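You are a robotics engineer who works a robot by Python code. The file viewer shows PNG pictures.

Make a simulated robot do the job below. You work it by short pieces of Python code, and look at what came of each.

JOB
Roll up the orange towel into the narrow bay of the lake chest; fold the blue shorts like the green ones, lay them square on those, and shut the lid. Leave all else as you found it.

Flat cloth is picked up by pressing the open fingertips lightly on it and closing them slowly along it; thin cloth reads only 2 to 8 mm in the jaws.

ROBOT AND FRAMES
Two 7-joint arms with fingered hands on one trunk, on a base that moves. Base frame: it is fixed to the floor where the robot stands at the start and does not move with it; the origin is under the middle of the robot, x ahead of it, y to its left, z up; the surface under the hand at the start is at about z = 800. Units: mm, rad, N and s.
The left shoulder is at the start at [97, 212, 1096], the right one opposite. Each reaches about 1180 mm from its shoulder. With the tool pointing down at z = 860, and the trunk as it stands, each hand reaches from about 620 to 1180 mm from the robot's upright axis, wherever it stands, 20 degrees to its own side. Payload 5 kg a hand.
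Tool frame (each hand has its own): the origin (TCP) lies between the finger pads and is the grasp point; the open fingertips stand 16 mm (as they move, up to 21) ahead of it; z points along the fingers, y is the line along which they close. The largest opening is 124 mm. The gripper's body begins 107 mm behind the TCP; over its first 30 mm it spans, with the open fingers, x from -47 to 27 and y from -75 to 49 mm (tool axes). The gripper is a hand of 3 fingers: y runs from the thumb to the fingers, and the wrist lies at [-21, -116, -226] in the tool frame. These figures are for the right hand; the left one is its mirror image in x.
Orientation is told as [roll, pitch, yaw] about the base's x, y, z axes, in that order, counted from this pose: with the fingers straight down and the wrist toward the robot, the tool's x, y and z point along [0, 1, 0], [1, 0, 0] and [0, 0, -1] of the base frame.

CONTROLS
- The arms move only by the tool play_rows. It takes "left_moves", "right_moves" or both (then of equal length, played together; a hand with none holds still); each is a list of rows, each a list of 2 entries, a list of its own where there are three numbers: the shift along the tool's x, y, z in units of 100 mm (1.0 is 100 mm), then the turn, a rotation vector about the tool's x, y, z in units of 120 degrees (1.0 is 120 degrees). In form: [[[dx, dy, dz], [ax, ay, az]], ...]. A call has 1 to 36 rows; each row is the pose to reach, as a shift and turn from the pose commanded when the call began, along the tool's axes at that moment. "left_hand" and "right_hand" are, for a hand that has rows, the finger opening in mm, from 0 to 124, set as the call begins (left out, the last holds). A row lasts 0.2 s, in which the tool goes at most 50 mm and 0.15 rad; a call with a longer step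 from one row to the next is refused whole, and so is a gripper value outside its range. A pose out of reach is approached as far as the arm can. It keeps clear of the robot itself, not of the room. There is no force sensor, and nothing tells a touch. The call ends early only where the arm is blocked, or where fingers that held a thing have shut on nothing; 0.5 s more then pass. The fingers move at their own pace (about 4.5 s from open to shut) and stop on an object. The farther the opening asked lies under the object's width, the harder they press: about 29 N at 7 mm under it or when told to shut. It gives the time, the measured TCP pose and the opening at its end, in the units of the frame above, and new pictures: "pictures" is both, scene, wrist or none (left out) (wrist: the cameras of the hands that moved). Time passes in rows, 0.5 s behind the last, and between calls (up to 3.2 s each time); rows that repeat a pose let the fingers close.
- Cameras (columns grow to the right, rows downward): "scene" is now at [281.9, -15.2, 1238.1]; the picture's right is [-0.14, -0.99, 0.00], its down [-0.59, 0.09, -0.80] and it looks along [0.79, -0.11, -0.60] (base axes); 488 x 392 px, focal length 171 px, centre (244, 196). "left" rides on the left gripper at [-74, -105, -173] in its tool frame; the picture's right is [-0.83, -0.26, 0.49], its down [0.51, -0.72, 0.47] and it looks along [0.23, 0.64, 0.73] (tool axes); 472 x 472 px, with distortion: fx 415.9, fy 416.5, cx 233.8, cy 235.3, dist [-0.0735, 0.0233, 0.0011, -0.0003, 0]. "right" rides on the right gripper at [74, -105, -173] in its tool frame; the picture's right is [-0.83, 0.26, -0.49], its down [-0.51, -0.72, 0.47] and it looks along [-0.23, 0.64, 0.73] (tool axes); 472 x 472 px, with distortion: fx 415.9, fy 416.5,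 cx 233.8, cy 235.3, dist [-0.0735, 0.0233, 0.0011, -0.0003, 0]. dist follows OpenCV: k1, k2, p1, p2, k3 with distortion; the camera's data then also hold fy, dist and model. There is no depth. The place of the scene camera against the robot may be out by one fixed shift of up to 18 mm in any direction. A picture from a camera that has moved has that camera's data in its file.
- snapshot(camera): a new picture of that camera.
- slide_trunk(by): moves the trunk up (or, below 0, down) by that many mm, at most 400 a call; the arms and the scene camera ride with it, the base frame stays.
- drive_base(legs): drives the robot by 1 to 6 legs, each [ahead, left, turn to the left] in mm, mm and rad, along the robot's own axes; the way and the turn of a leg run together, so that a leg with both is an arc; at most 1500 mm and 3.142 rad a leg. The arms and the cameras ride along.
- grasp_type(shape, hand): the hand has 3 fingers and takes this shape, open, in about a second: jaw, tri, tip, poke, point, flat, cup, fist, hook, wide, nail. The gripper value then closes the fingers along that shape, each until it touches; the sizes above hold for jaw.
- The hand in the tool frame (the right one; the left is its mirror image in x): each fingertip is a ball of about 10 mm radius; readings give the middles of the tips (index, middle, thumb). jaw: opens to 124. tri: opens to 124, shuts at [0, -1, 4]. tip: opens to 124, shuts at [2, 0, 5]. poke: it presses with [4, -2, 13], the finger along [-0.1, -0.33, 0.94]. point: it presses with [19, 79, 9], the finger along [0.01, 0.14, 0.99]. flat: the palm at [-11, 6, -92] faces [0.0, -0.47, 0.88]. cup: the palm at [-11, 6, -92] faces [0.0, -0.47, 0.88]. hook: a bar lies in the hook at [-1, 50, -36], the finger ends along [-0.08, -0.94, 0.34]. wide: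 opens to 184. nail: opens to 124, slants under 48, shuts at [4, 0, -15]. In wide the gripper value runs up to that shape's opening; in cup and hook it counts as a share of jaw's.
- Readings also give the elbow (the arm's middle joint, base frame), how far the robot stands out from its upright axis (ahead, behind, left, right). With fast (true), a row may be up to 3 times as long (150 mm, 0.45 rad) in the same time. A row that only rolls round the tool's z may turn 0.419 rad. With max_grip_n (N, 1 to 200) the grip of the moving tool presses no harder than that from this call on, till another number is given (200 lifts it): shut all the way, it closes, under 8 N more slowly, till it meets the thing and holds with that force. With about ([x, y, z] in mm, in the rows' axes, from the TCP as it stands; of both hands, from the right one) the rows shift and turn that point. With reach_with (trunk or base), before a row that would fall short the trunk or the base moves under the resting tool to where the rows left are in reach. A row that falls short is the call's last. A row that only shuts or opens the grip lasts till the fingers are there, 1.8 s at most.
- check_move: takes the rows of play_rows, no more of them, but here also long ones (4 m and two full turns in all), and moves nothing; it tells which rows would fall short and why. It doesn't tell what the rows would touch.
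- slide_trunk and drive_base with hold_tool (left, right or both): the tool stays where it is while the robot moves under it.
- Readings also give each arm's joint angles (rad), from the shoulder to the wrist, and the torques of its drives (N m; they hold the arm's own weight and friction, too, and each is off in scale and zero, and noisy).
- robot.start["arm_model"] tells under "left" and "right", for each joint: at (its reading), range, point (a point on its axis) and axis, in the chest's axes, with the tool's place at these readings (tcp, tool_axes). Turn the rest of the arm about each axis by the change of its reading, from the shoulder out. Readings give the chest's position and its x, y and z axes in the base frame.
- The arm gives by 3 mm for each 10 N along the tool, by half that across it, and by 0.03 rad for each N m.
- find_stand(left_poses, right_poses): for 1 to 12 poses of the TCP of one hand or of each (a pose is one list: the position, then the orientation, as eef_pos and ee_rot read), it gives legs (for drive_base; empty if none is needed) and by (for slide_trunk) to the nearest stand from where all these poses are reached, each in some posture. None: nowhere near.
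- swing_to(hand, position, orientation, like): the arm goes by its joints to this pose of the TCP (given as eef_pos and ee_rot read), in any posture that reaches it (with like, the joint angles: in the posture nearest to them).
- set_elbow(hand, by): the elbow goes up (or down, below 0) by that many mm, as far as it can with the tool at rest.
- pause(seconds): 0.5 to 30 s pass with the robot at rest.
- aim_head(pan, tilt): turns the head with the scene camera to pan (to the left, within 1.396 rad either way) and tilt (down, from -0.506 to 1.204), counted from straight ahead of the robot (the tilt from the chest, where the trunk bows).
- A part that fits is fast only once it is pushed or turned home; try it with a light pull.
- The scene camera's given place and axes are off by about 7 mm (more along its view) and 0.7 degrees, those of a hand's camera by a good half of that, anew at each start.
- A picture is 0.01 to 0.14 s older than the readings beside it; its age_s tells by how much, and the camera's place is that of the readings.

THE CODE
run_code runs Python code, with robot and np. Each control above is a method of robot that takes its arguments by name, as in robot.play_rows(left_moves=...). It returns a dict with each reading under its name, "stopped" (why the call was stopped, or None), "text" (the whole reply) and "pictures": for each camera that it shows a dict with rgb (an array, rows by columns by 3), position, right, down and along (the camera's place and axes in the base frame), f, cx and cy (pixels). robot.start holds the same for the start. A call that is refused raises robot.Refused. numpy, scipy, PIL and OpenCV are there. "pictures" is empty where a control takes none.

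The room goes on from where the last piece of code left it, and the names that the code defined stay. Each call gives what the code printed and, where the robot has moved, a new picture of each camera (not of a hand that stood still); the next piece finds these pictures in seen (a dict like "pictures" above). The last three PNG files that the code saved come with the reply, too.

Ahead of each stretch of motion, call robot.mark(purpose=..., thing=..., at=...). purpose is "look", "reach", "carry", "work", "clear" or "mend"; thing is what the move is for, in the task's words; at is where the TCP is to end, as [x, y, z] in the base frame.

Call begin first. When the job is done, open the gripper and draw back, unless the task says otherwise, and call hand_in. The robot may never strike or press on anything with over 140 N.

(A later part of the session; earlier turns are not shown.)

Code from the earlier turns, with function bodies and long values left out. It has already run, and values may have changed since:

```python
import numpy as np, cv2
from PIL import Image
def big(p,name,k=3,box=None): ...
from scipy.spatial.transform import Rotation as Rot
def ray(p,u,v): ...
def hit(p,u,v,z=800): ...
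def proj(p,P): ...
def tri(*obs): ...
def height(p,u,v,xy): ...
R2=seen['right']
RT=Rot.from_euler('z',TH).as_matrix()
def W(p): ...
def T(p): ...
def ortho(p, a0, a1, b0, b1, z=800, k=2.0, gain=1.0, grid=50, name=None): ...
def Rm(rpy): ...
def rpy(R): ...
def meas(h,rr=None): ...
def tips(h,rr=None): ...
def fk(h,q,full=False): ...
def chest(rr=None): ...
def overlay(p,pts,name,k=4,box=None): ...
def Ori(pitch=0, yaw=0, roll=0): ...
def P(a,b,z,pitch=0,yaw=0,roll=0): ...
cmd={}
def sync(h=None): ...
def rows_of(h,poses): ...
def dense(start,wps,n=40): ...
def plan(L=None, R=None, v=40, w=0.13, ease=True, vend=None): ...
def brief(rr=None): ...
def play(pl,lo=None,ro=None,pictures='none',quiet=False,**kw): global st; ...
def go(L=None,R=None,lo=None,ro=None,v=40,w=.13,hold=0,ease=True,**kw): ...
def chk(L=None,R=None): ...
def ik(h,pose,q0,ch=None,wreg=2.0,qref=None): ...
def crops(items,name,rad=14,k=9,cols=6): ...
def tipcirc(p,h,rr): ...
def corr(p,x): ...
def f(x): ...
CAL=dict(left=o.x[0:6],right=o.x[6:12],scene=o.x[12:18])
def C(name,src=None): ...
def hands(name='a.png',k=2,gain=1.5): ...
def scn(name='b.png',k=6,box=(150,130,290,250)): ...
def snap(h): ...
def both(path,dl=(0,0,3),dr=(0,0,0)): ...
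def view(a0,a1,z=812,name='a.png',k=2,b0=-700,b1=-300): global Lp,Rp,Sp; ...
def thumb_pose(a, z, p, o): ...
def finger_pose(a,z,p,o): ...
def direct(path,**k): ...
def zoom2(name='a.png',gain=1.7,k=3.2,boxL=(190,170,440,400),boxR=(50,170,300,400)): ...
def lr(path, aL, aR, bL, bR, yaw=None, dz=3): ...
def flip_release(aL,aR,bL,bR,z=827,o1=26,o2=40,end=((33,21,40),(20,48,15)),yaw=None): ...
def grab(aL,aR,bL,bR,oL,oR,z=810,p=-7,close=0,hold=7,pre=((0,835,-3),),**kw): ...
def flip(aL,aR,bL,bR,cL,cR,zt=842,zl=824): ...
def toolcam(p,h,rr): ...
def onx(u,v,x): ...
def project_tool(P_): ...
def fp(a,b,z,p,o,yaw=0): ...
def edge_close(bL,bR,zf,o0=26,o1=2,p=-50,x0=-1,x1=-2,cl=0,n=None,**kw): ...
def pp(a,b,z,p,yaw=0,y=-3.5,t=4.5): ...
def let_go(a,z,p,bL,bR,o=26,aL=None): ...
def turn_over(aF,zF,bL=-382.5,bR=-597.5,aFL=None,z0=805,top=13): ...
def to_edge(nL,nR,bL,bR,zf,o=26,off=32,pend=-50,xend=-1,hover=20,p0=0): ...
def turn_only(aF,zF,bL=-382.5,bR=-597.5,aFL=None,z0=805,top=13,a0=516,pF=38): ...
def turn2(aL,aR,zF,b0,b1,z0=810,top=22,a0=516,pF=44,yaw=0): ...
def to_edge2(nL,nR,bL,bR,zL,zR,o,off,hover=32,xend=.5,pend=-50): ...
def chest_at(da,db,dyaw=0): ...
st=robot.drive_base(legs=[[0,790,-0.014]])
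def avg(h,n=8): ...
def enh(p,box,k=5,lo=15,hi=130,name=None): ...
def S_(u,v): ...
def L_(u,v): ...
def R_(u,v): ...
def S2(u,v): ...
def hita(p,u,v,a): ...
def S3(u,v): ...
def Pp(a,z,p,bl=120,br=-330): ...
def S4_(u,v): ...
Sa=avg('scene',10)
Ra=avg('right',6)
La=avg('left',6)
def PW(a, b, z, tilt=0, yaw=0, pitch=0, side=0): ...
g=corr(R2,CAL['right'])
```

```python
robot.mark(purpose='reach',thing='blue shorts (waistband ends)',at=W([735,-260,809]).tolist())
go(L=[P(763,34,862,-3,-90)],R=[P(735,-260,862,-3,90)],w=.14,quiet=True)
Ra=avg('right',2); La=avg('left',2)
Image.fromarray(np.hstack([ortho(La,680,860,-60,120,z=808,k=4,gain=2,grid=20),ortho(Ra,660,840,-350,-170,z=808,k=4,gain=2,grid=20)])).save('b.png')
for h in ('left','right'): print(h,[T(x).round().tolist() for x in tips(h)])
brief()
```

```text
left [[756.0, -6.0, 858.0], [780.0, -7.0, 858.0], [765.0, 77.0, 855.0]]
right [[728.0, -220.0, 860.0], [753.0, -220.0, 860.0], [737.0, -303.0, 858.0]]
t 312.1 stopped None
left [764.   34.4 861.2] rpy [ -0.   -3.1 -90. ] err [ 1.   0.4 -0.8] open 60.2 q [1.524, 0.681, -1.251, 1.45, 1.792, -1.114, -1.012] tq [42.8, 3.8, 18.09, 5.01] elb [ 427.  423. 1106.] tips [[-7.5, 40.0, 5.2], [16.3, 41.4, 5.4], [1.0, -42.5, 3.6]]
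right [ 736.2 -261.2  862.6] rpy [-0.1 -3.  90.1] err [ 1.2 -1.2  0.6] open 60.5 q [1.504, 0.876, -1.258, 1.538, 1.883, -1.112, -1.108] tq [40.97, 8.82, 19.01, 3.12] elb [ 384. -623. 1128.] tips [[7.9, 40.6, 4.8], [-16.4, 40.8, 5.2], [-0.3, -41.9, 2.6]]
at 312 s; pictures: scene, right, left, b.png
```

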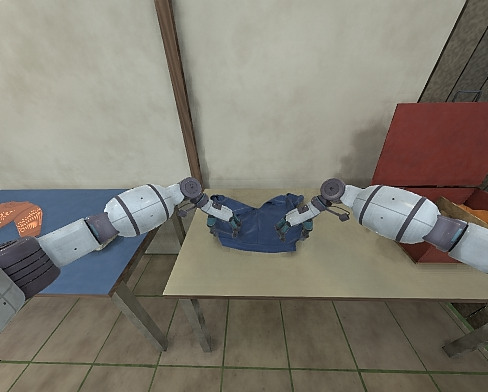

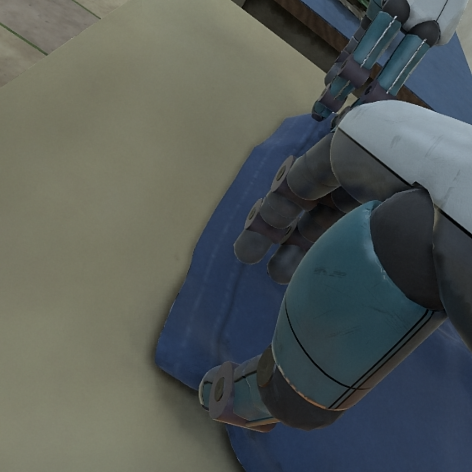

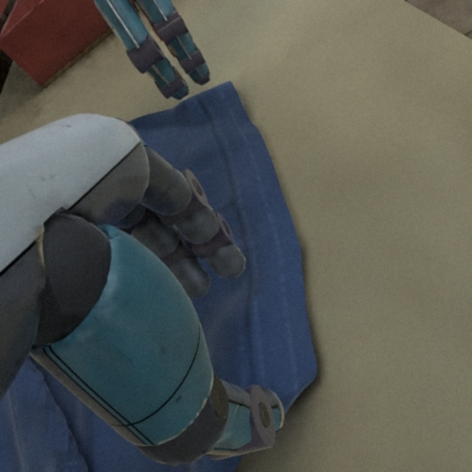

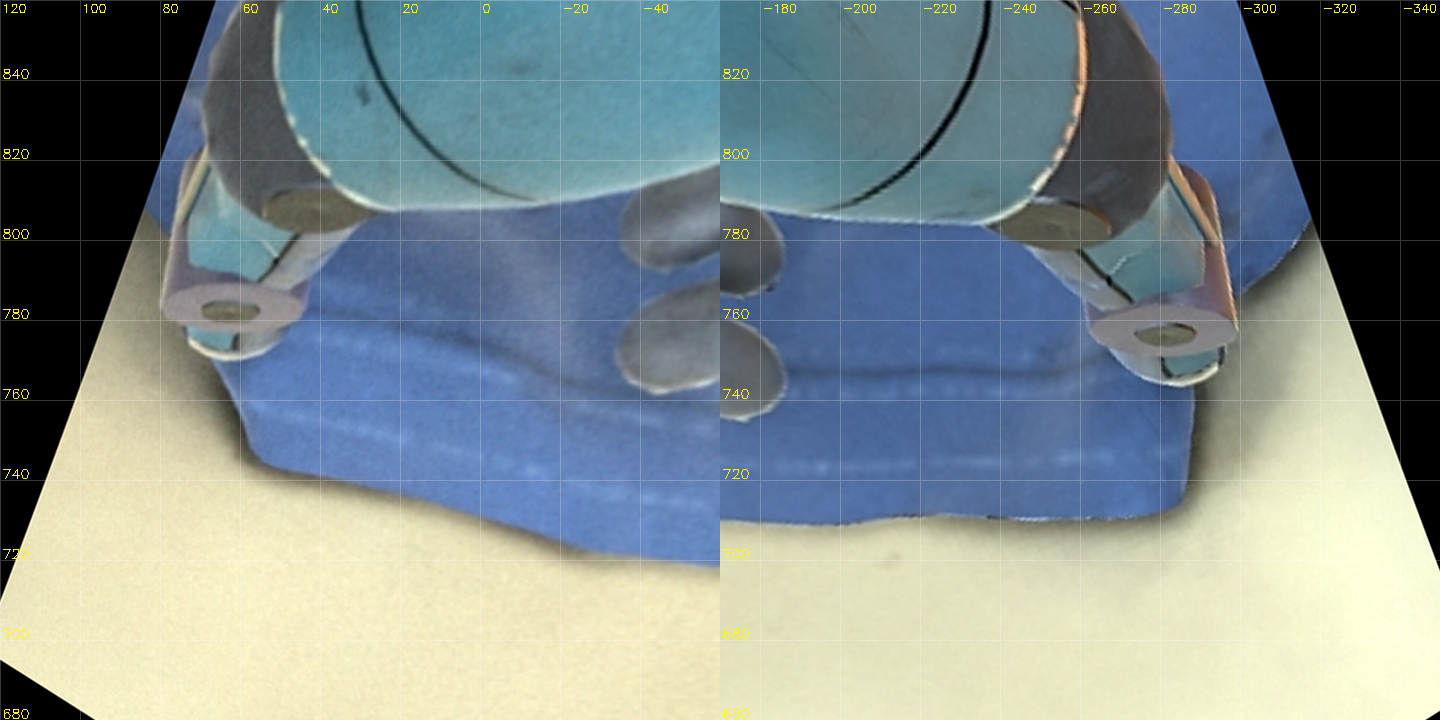

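```python
go(L=[P(762,37,830,-3,-90),P(762,37,811,-3,-90)],R=[P(734,-262,827,-3,90),P(734,-262,808.5,-3,90)],v=[18,9],hold=1)
L0,R0=snap('left'),snap('right')
go(L=[P(762,37,811,-3,-90)],R=[P(734,-262,808.5,-3,90)],lo=0,ro=0,hold=12)
L1,R1=snap('left'),snap('right')
robot.mark(purpose='work',thing='blue shorts (lift by the waistband)',at=W([760,-262,890]).tolist())
go(L=[PW(770,36,890,-5,-90)],R=[PW(755,-262,890,-5,90)],v=22)
La,Ra=avg('left',3),avg('right',3); Sa=avg('scene',8)
Image.fromarray(np.vstack([np.hstack([enh(p,(150,150,472,472),2,5,140) for p in (L0,L1,La)]),np.hstack([enh(p,(0,150,322,472),2,5,140) for p in (R0,R1,Ra)])])).save('a.png')
enh(Sa,(160,140,340,300),7,10,190,'b.png');
```

```text
t 313.9 stopped None
left [762.4  37.6 813.1] rpy [  0.1  -2.9 -90. ] err [0.4 0.6 2.1] open 60.5 q [1.477, 0.663, -1.271, 1.401, 1.784, -1.073, -1.072] tq [39.05, 4.72, 15.12, 4.23] elb [ 423.  415. 1088.] tips [[-7.5, 40.0, 5.2], [16.3, 41.4, 5.4], [0.7, -40.7, 3.2]]
right [ 734.5 -262.7  810.4] rpy [-0.2 -2.8 90.1] err [ 0.5 -0.7  1.9] open 60.5 q [1.45, 0.853, -1.276, 1.485, 1.871, -1.066, -1.169] tq [37.8, 9.93, 16.01, 3.27] elb [ 382. -615. 1108.] tips [[7.9, 40.6, 4.8], [-16.4, 40.8, 5.2], [-0.3, -41.9, 2.6]]
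t 319.7 stopped None
left [763.2  36.3 813.5] rpy [  0.2  -3.3 -90. ] err [ 1.2 -0.7  2.5] open 0.0 q [1.475, 0.663, -1.267, 1.401, 1.789, -1.07, -1.077] tq [38.56, 6.72, 14.63, 3.71] elb [ 423.  415. 1087.] tips [[-8.1, 7.7, 5.8], [16.2, 6.9, 5.7], [1.1, -13.1, 3.8]]
right [ 735.  -262.6  810.2] rpy [-0.2 -3.  90.1] err [ 1.  -0.6  1.7] open 0.0 q [1.449, 0.852, -1.274, 1.484, 1.874, -1.066, -1.175] tq [38.58, 10.9, 16.5, 2.36] elb [ 382. -614. 1107.] tips [[8.4, 4.6, 5.4], [-13.7, 5.2, 2.8], [0.9, -10.3, 3.9]]
t 321.1 stopped None
left [770.4  36.  889.8] rpy [  5.2  -0.1 -90.1] err [ 0.4 -0.  -0.2] open 0.0 q [1.566, 0.705, -1.262, 1.529, 1.702, -1.093, -0.953] tq [42.45, 4.89, 19.5, 3.62] elb [ 427.  431. 1123.] tips [[-8.1, 7.7, 5.8], [16.0, 5.5, 6.6], [1.1, -13.1, 3.8]]
right [ 756.2 -263.   890.3] rpy [-5.1  0.  90.1] err [ 1.2 -1.   0.3] open 0.0 q [1.56, 0.883, -1.274, 1.571, 1.808, -1.091, -1.072] tq [40.76, 8.96, 19.01, 1.65] elb [ 390. -624. 1145.] tips [[8.4, 4.6, 5.4], [-13.7, 5.2, 2.8], [0.9, -10.3, 3.9]]
at 322 s; pictures: scene, right, left, a.png, b.png
```

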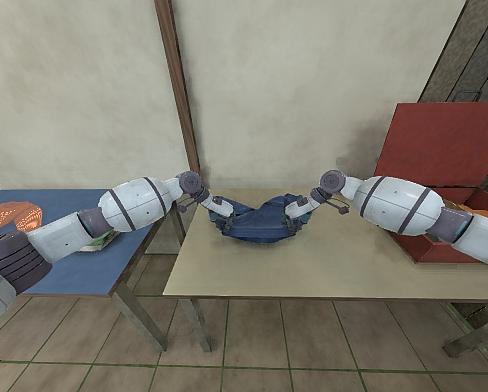

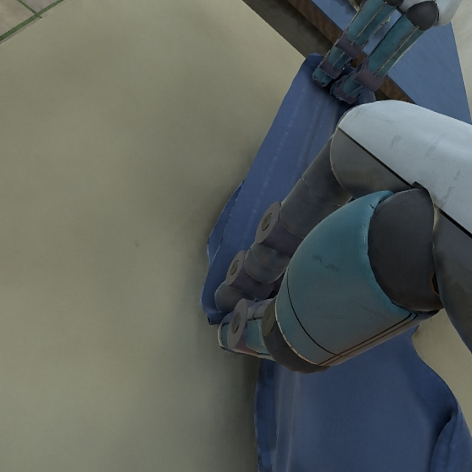

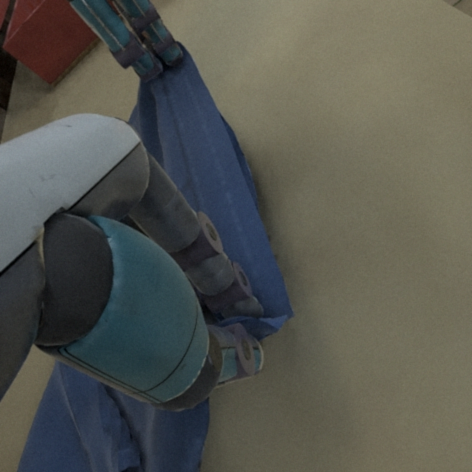

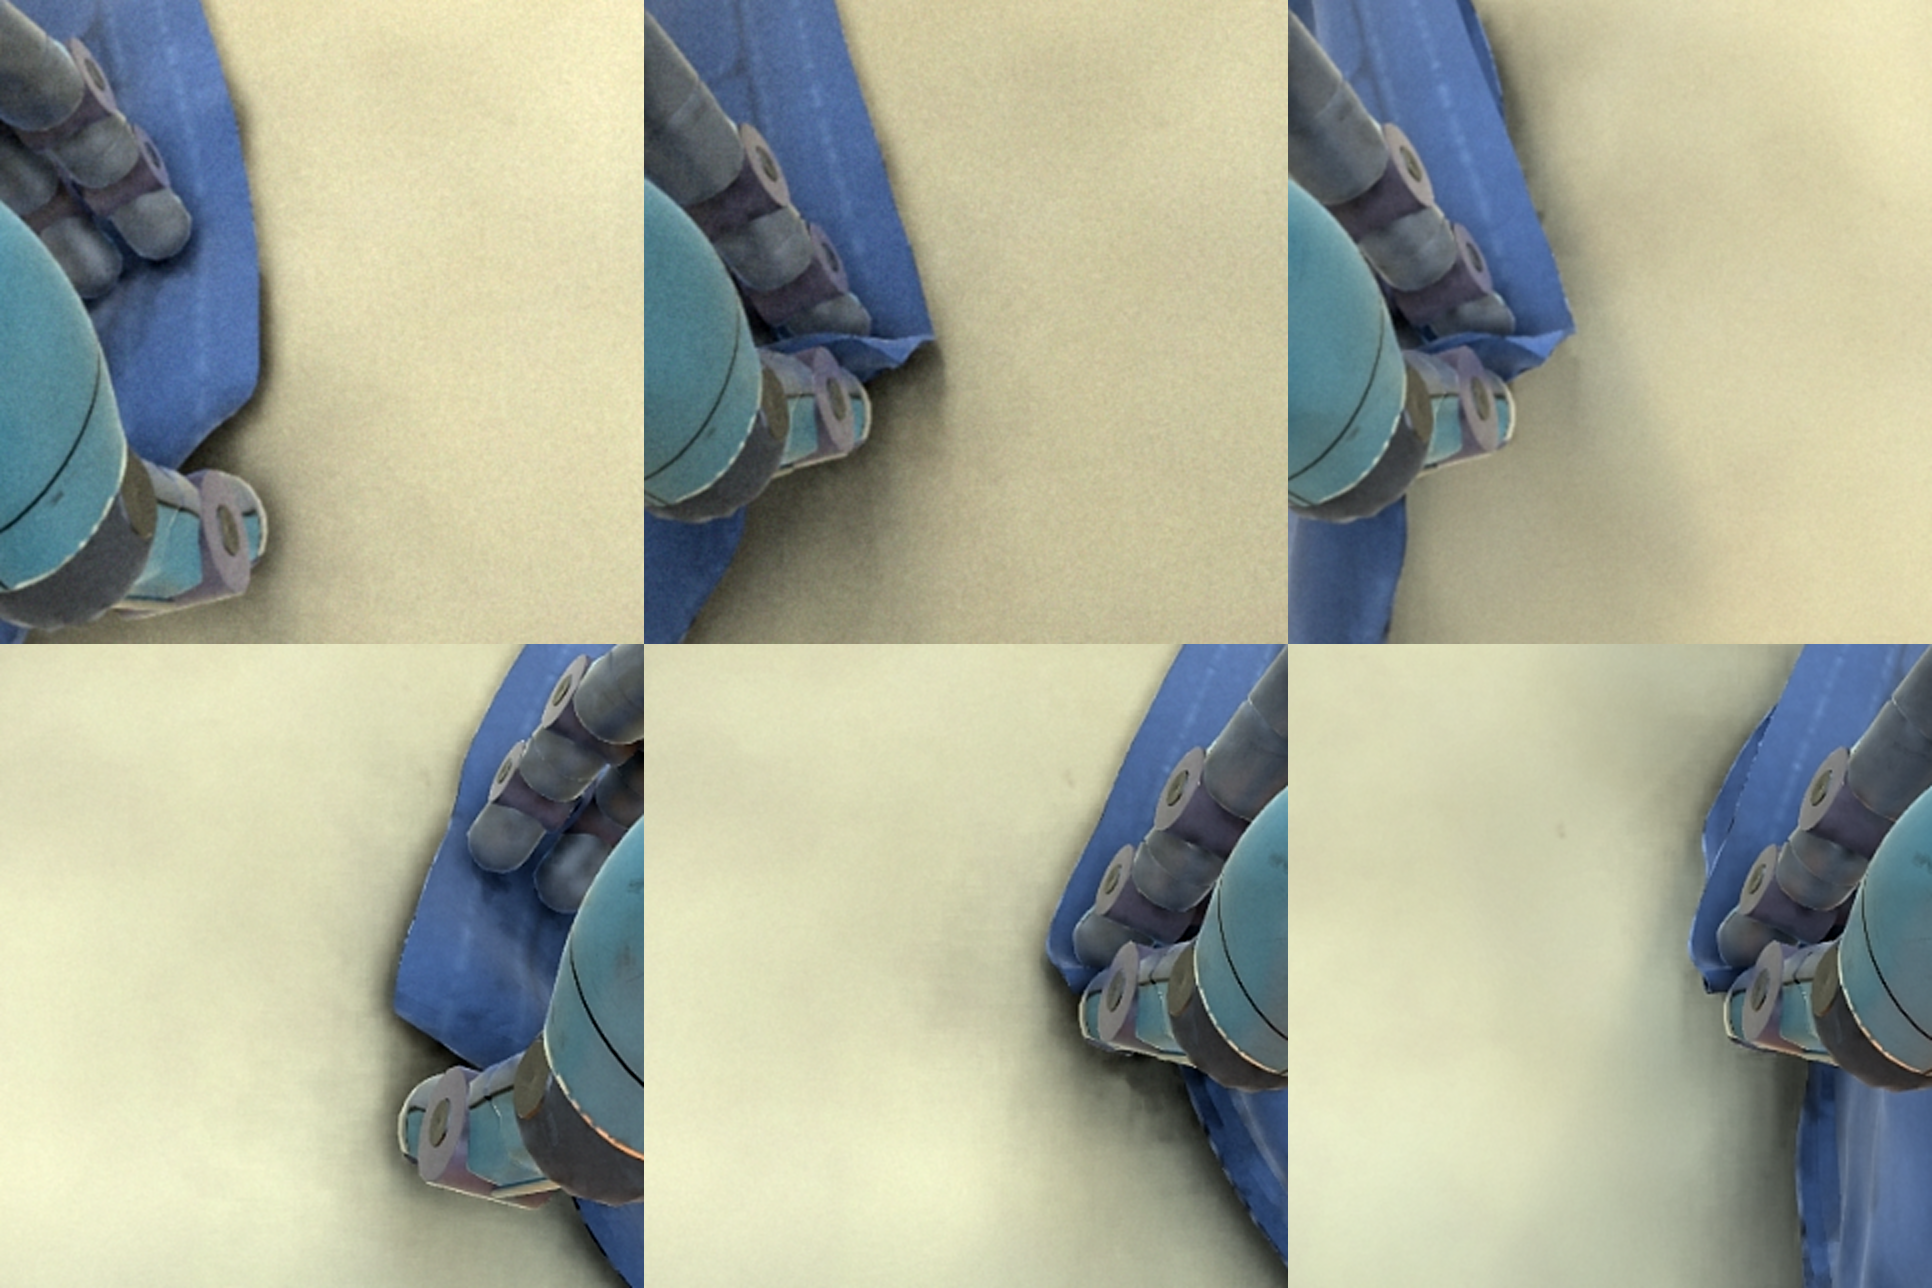

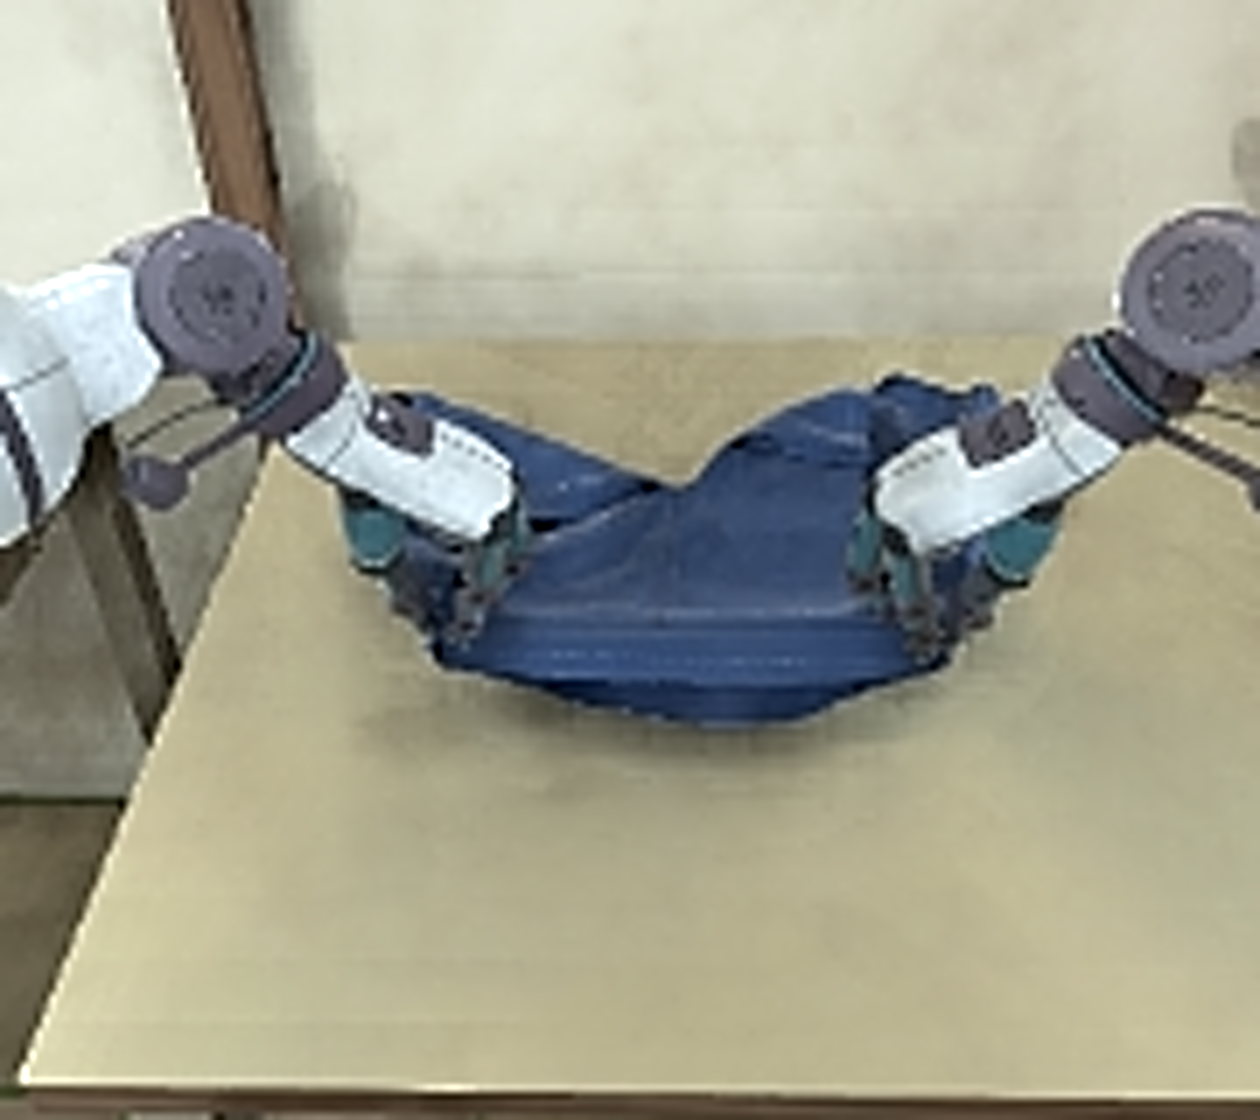

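```python
robot.mark(purpose='work',thing='blue shorts (lift by the waistband)',at=W([1030,-260,1310]).tolist())
pts=[(860,1040,-20),(980,1200,-38),(1030,1310,-48)]
go(L=[PW(a,34,z,t,-90) for a,z,t in pts],R=[PW(a,-260,z,t,90) for a,z,t in pts],v=35,hold=3)
La,Ra=avg('left',3),avg('right',3); Sa=avg('scene',10)
Image.fromarray(np.hstack([enh(La,(0,0,472,472),2,5,160),enh(Ra,(0,0,472,472),2,5,160)])).save('a.png')
enh(Sa,(180,80,330,230),8,10,190,'b.png');
```

```text
t 325.8 stopped None
left [1031.1   35.  1308.9] rpy [ 48.   -0.3 -90.1] err [ 1.1  1.  -1.1] open 0.0 q [2.012, 0.464, -1.1, 1.073, 1.59, -1.016, -1.335] tq [50.94, -1.27, 16.73, 3.31] elb [ 514.  335. 1299.] tips [[-8.2, 5.1, 6.3], [16.0, 5.5, 6.6], [1.1, -13.1, 3.8]]
right [1031.2 -260.4 1309.7] rpy [-47.8  -0.1  90. ] err [ 1.2 -0.4 -0.3] open 0.0 q [2.004, 0.592, -1.077, 1.07, 1.667, -1.061, -1.44] tq [52.63, 0.87, 16.4, 2.93] elb [ 498. -516. 1296.] tips [[9.0, 5.9, 6.5], [-14.2, 5.1, 4.2], [0.7, -10.4, 3.9]]
at 327 s; pictures: scene, right, left, a.png, b.png
```

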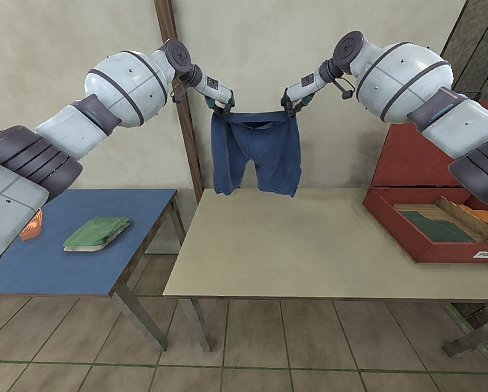

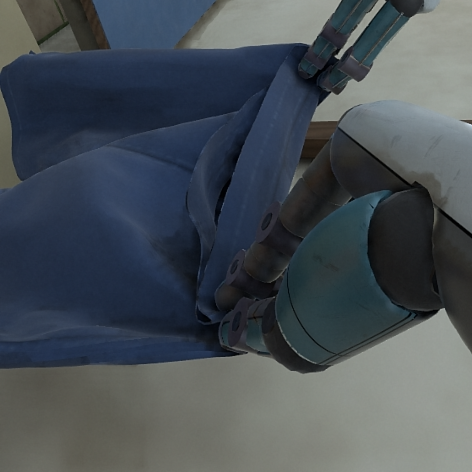

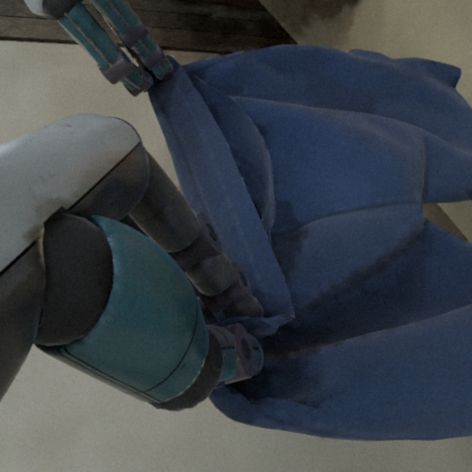

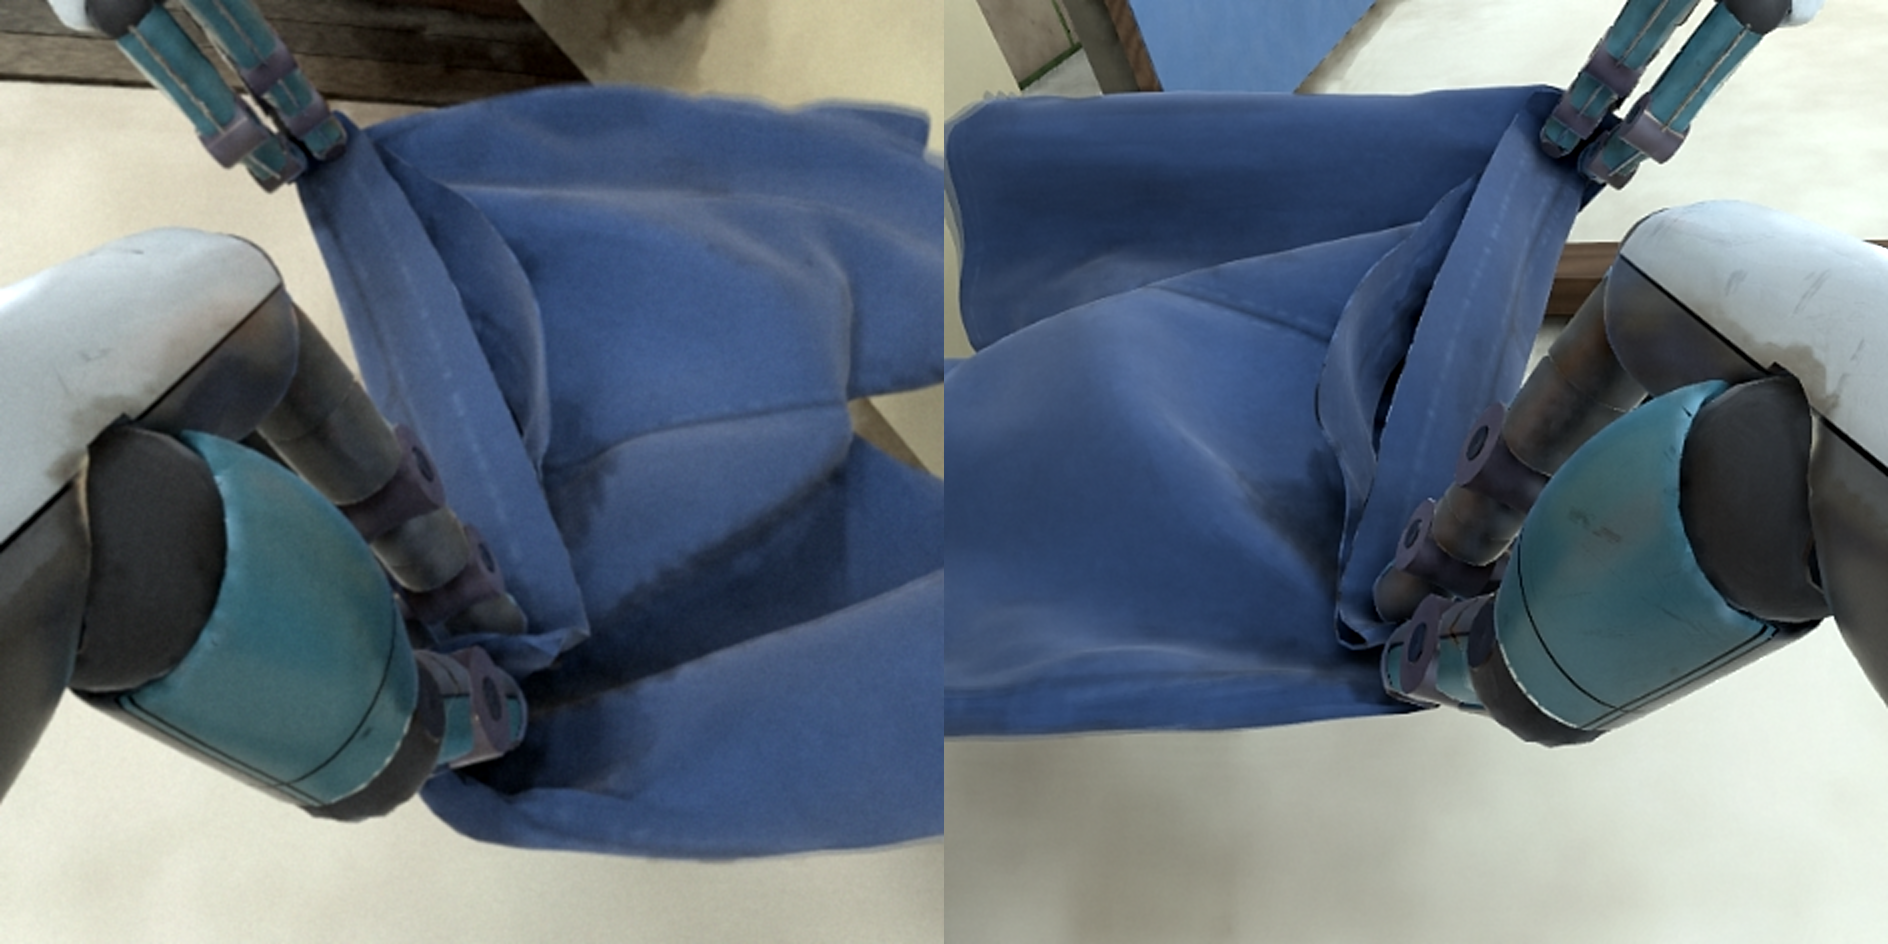

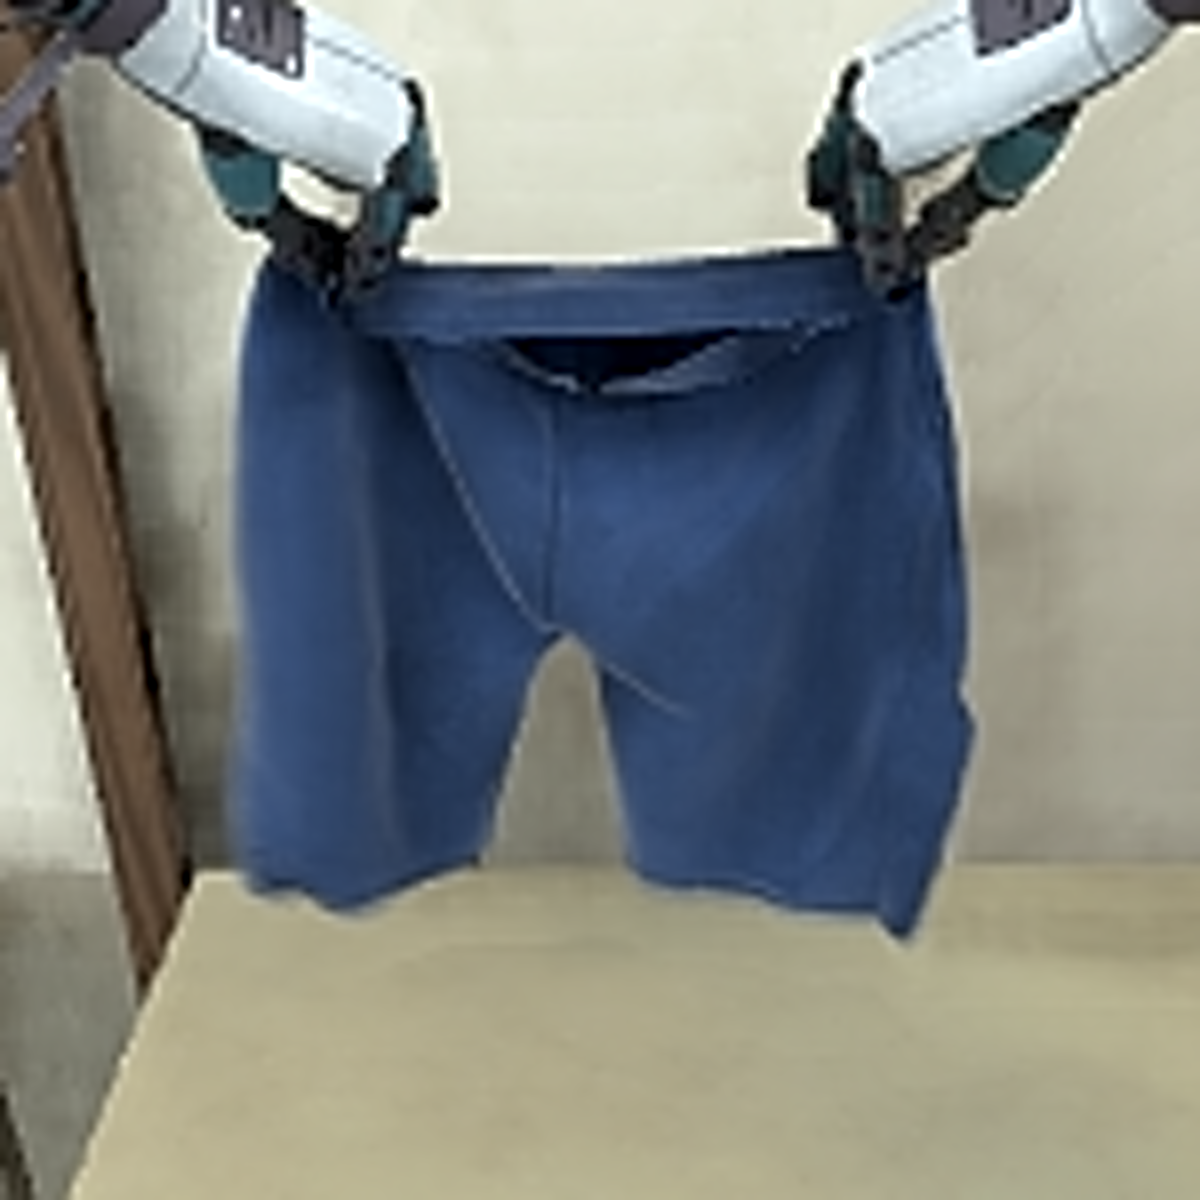

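```python
Sa=avg('scene',6)
def S5(u,v): return (Sa,180+(u+.5)/8-.5,80+(v+.5)/8-.5)
for nm,uv in dict(lo=(245,885),li=(482,860),ri=(635,880),ro=(908,940),cr=(565,632)).items(): print(nm,hita(*S5(*uv),1065).round())
ch=chest_at(100,-20)
for h,sg,b0 in (('left',-1,14),('right',1,-280)):
    q=np.array(st[h+'_joint angles'])
    for a,z,t in [(1130,1260,-40),(1000,1150,-20),(850,1030,-5),(700,900,0),(590,820,0)]:
        q,e,pts=ik(h,PW(a,b0,z,t,sg*90),q,ch=ch); print(h,a,z,t,q.round(2),round(e,1),T(pts[3]).round())
q=np.array(st['right_joint angles'])
for a,b,z,t,y in [(1000,-380,815,0,90),(1000,-130,1000,-10,80),(1000,110,815,0,90),(1000,110,815,0,70),(1000,110,815,-10,80)]:
    q,e,pts=ik('right',PW(a,b,z,t,y),q,ch=ch); print('right',a,b,z,t,y,q.round(2),round(e,1),T(pts[3]).round())
q=np.array(st['left_joint angles'])
for a,b,z,t,y in [(590,14,815,0,-90),(590,-130,960,0,-90),(590,-280,825,0,-90)]:
    q,e,pts=ik('left',PW(a,b,z,t,y),q,ch=ch); print('left',a,b,z,t,y,q.round(2),round(e,1),T(pts[3]).round())
print({k:v for k,v in st.items() if 'robot' in k or 'stands' in k})
```

```text
lo [1065.  144.  902.]
li [1065.  -27.  922.]
ri [1065. -136.  904.]
ro [1065. -339.  851.]
cr [1065.  -85. 1092.]
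left 1130 1260 -40 [ 1.99  0.43 -1.11  0.99  1.63 -1.09 -1.33] 0.0 [ 622.  297. 1291.]
left 1000 1150 -20 [ 1.89  0.58 -1.18  1.31  1.72 -1.22 -1.03] 0.0 [ 588.  365. 1245.]
left 850 1030 -5 [ 1.73  0.75 -1.24  1.65  1.78 -1.2  -0.8 ] 0.0 [ 533.  431. 1191.]
left 700 900 0 [ 1.54  0.92 -1.33  1.98  1.65 -1.02 -0.67] 0.0 [ 459.  486. 1142.]
left 590 820 0 [ 1.38  1.02 -1.42  2.17  1.43 -0.87 -0.56] 0.0 [ 403.  514. 1116.]
right 1130 1260 -40 [ 1.99  0.56 -1.1   0.99  1.7  -1.14 -1.43] 0.0 [ 607. -520. 1288.]
right 1000 1150 -20 [ 1.88  0.73 -1.16  1.31  1.79 -1.26 -1.14] 0.0 [ 563. -588. 1245.]
right 850 1030 -5 [ 1.72  0.91 -1.23  1.65  1.87 -1.24 -0.94] 0.0 [ 496. -654. 1200.]
right 700 900 0 [ 1.52  1.1  -1.32  1.97  1.78 -1.02 -0.86] 0.0 [ 410. -708. 1169.]
right 590 820 0 [ 1.36  1.22 -1.41  2.16  1.61 -0.83 -0.81] 0.0 [ 351. -735. 1162.]
right 1000 -380 815 0 90 [ 1.59  0.52 -1.14  0.66  1.84 -1.39 -1.58] 0.0 [ 585. -506. 1118.]
right 1000 -130 1000 -10 80 [ 1.69  0.51 -1.14  1.27  1.57 -1.14 -0.82] 0.0 [ 602. -498. 1158.]
right 1000 110 815 0 90 [ 1.66 -0.18 -1.13  0.3   1.63 -1.15 -1.29] 0.2 [ 623. -176. 1136.]
right 1000 110 815 0 70 [ 1.58  0.01 -1.21  0.74  1.42 -0.95 -0.66] 0.0 [ 624. -263. 1093.]
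right 1000 110 815 -10 80 [ 1.55  0.05 -1.23  0.86  1.39 -0.89 -0.83] 0.0 [ 620. -287. 1082.]
left 590 14 815 0 -90 [ 1.41  1.02 -1.46  2.17  1.43 -0.85 -0.56] 0.0 [ 407.  514. 1122.]
left 590 -130 960 0 -90 [ 1.62  0.73 -1.39  2.24  1.39 -1.05 -0.12] 0.0 [ 529.  419. 1143.]
left 590 -280 825 0 -90 [ 1.47  0.39 -1.52  1.97  1.08 -0.97 -0.03] 0.0 [ 568.  277. 1046.]
{'robot x, y, heading': [4.3, -72.1, -0.109], 'stands out': [1050.0, 260.0, 490.0, 540.0]}
at 330 s; pictures: none, as the robot has not moved
```

```python
robot.mark(purpose='work',thing='blue shorts (lay out flat)',at=W([600,-281,828]).tolist())
st=robot.drive_base(legs=[[100,-21,0]]); sync(); brief(); print(st['robot x, y, heading'])
bl,br=T(cmd['left'][0])[1],T(cmd['right'][0])[1]; bm=(bl+br)/2; bl,br=bm+147,bm-147; print(bm)
pts=[(1118,1250,-38),(1055,1190,-28),(885,1040,-8),(720,900,0),(650,845,0),(605,832,0)]
go(L=[PW(a,bl,z,t,-90) for a,z,t in pts],R=[PW(a,br,z-2,t,90) for a,z,t in pts],v=[22,26,30,30,24,16])
Sa=avg('scene',10); enh(Sa,(150,180,350,360),6,10,190,'b.png')
ortho(Sa,520,1120,-480,220,z=808,k=1.6,gain=1.3,name='a.png');
```

```text
t 332.2 stopped None
left [1130.5   16.  1310.1] rpy [ 48.1  -0.3 -90.2] err [0. 0. 0.] open 0.0 q [2.012, 0.464, -1.1, 1.073, 1.59, -1.016, -1.335] tq [50.83, -1.19, 16.09, 3.0] elb [ 615.  316. 1300.] tips [[-8.2, 5.1, 6.3], [16.0, 5.5, 6.6], [1.1, -13.1, 3.8]]
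right [1130.9 -278.8 1310.7] rpy [-47.9  -0.1  90. ] err [0. 0. 0.] open 0.0 q [2.004, 0.592, -1.077, 1.07, 1.667, -1.061, -1.44] tq [51.69, 0.78, 16.25, 1.82] elb [ 598. -535. 1296.] tips [[9.0, 5.9, 6.5], [-14.2, 5.1, 4.2], [0.7, -10.4, 3.9]]
[103.0, -102.4, -0.112]
-131.36558407618656
t 338.6 stopped None
left [605.1  15.2 832.2] rpy [  0.1   0.  -89.8] err [ 0.1 -0.5  0.2] open 0.0 q [1.379, 1.005, -1.375, 2.157, 1.452, -0.906, -0.567] tq [28.36, 8.83, 16.08, 6.77] elb [ 408.  513. 1115.] tips [[-8.2, 6.5, 5.7], [16.0, 5.5, 6.6], [1.1, -13.1, 3.8]]
right [ 604.8 -279.1  830.1] rpy [-0.2  0.2 90.1] err [-0.2 -0.7  0.1] open 0.0 q [1.34, 1.203, -1.346, 2.145, 1.621, -0.873, -0.808] tq [24.62, 14.38, 15.97, 4.68] elb [ 355. -730. 1156.] tips [[9.5, 4.4, 6.0], [-14.2, 5.1, 4.2], [0.7, -10.4, 3.9]]
at 339 s; pictures: scene, right, left, b.png, a.png
```

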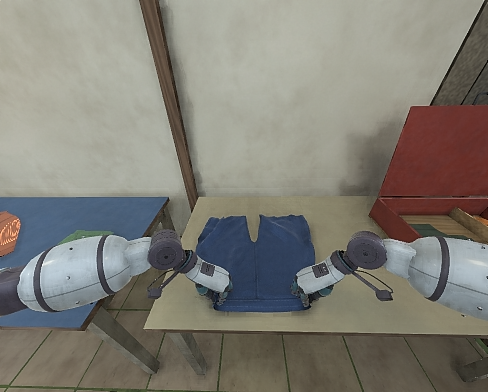

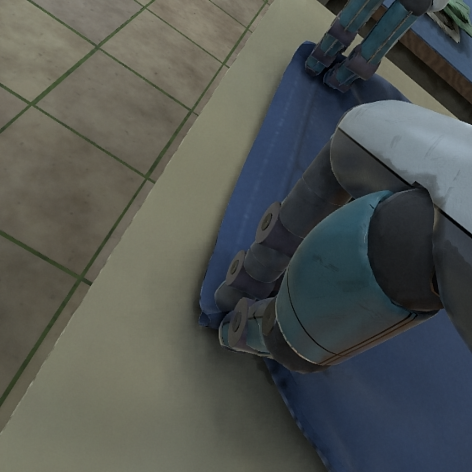

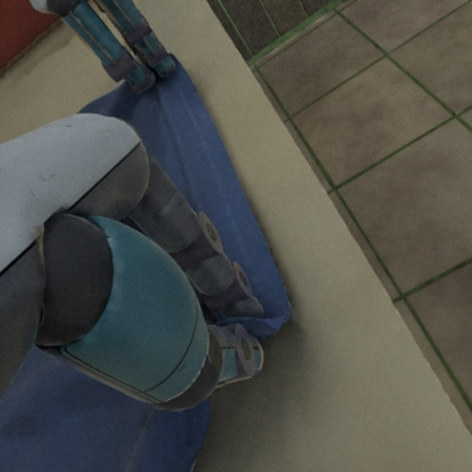

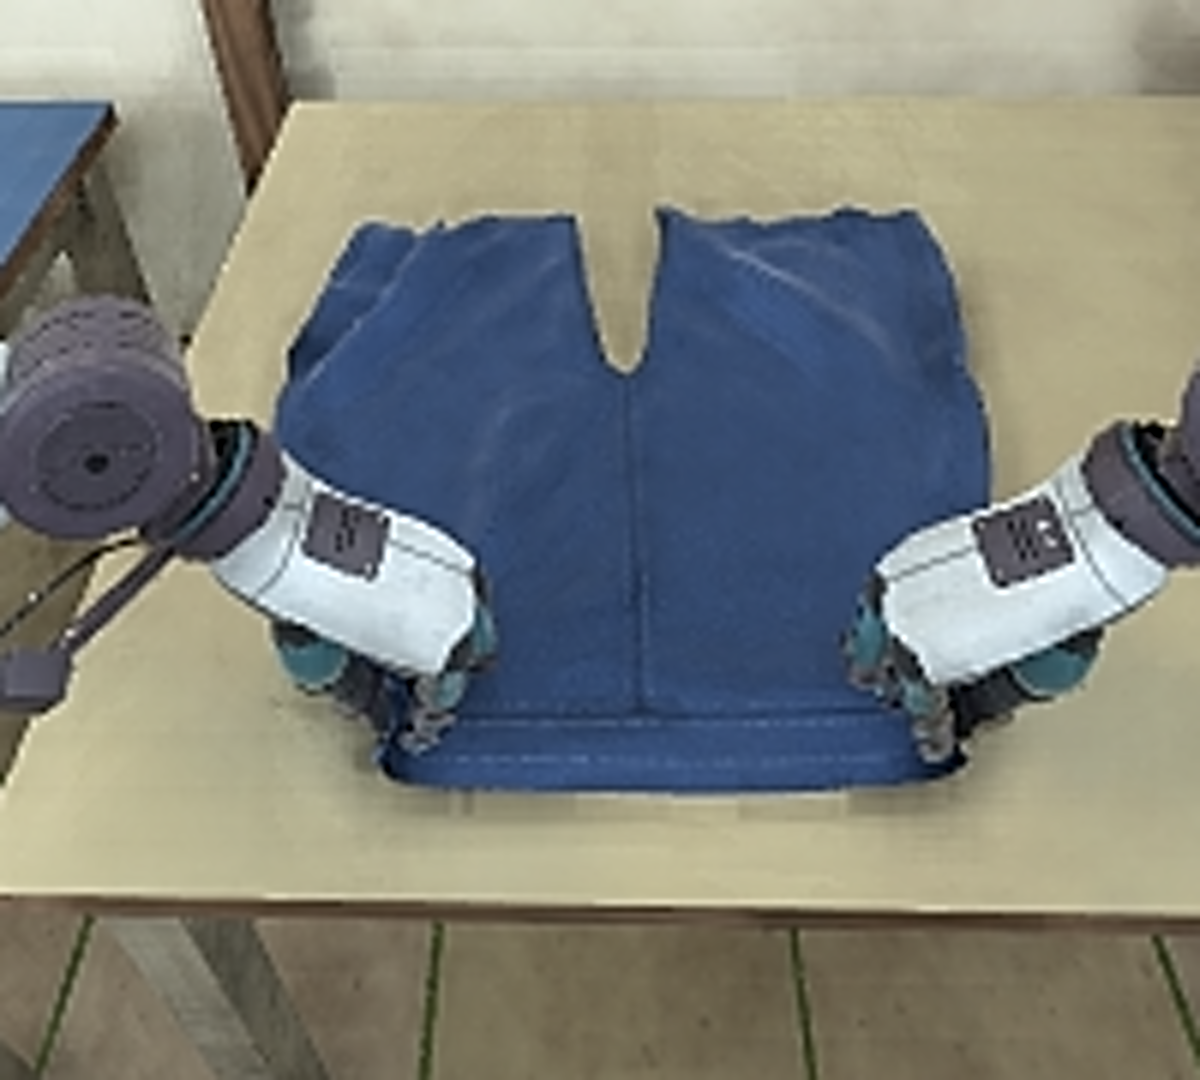

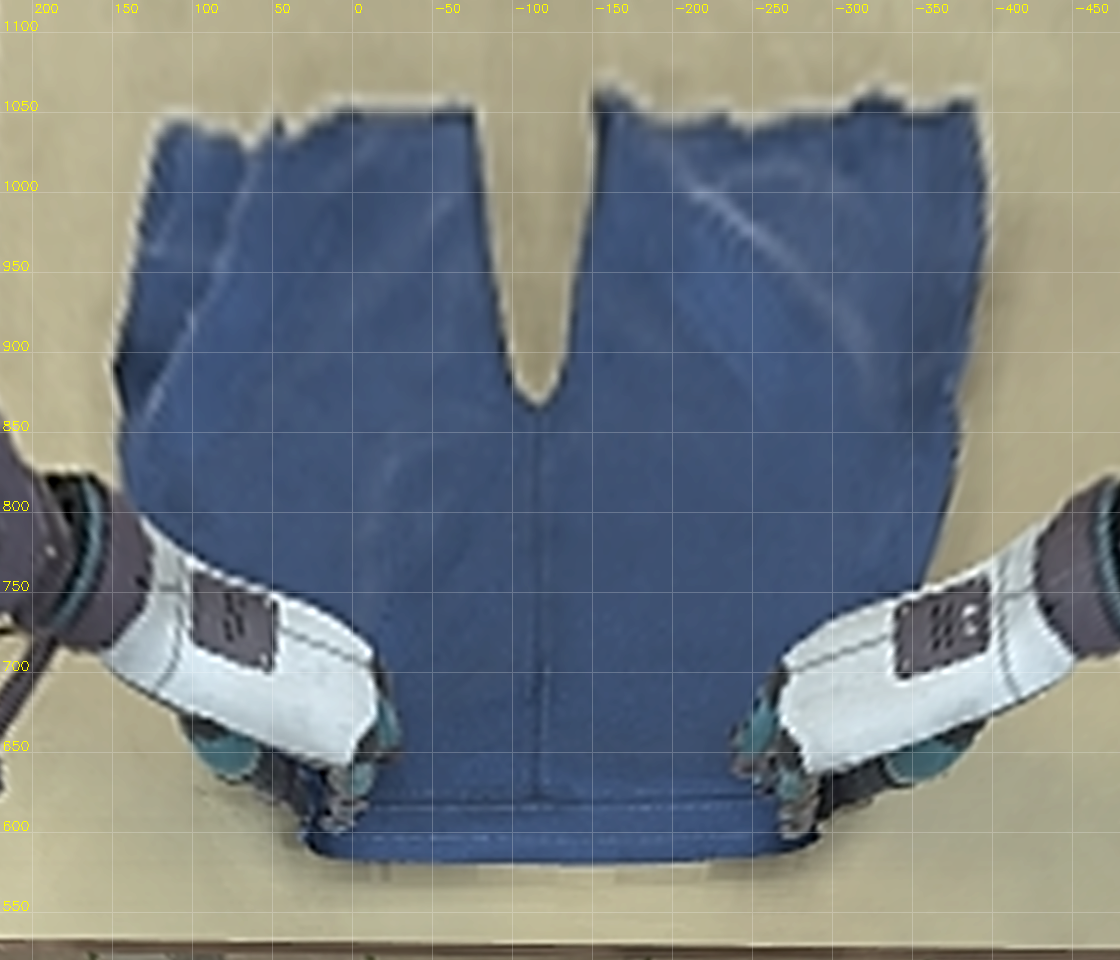

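```python
robot.mark(purpose='clear',thing='blue shorts (right waist corner)',at=W([640,-285,900]).tolist())
go(R=[P(605,-282,824,0,90)],ro=50,hold=9,quiet=True)
robot.mark(purpose='reach',thing='blue shorts (left outer hem corner)',at=W([1010,90,870]).tolist())
go(R=[P(610,-284,870,0,90),P(700,-290,930,0,70),P(850,-250,940,0,45)],v=[22,35,40],w=.14,ro=62)
Ra=avg('right',4); enh(Ra,(0,0,472,472),2,5,150,'a.png')
Sa=avg('scene',10); enh(Sa,(170,190,340,330),7,10,170,'b.png');
```

```text
t 343.7 stopped None
left [605.4  14.9 832.2] rpy [  0.    0.1 -89.8] err [ 0.4 -0.7  0.2] open 0.0 q [1.379, 1.004, -1.375, 2.155, 1.454, -0.908, -0.569] tq [27.57, 9.38, 15.97, 6.16] elb [ 409.  512. 1115.] tips [[-8.2, 6.5, 5.7], [16.0, 5.5, 6.6], [1.1, -13.1, 3.8]]
right [ 849.7 -250.7  939.8] rpy [ 0.1  0.3 45.1] err [-0.3 -0.7 -0.2] open 60.2 q [1.581, 0.944, -1.265, 1.841, 1.274, -0.965, 0.103] tq [37.49, 7.96, 19.76, 2.58] elb [ 473. -662. 1160.] tips [[8.6, 40.8, 4.7], [-15.4, 40.7, 4.7], [0.5, -42.0, 3.7]]
at 344 s; pictures: scene, right, a.png, b.png
```

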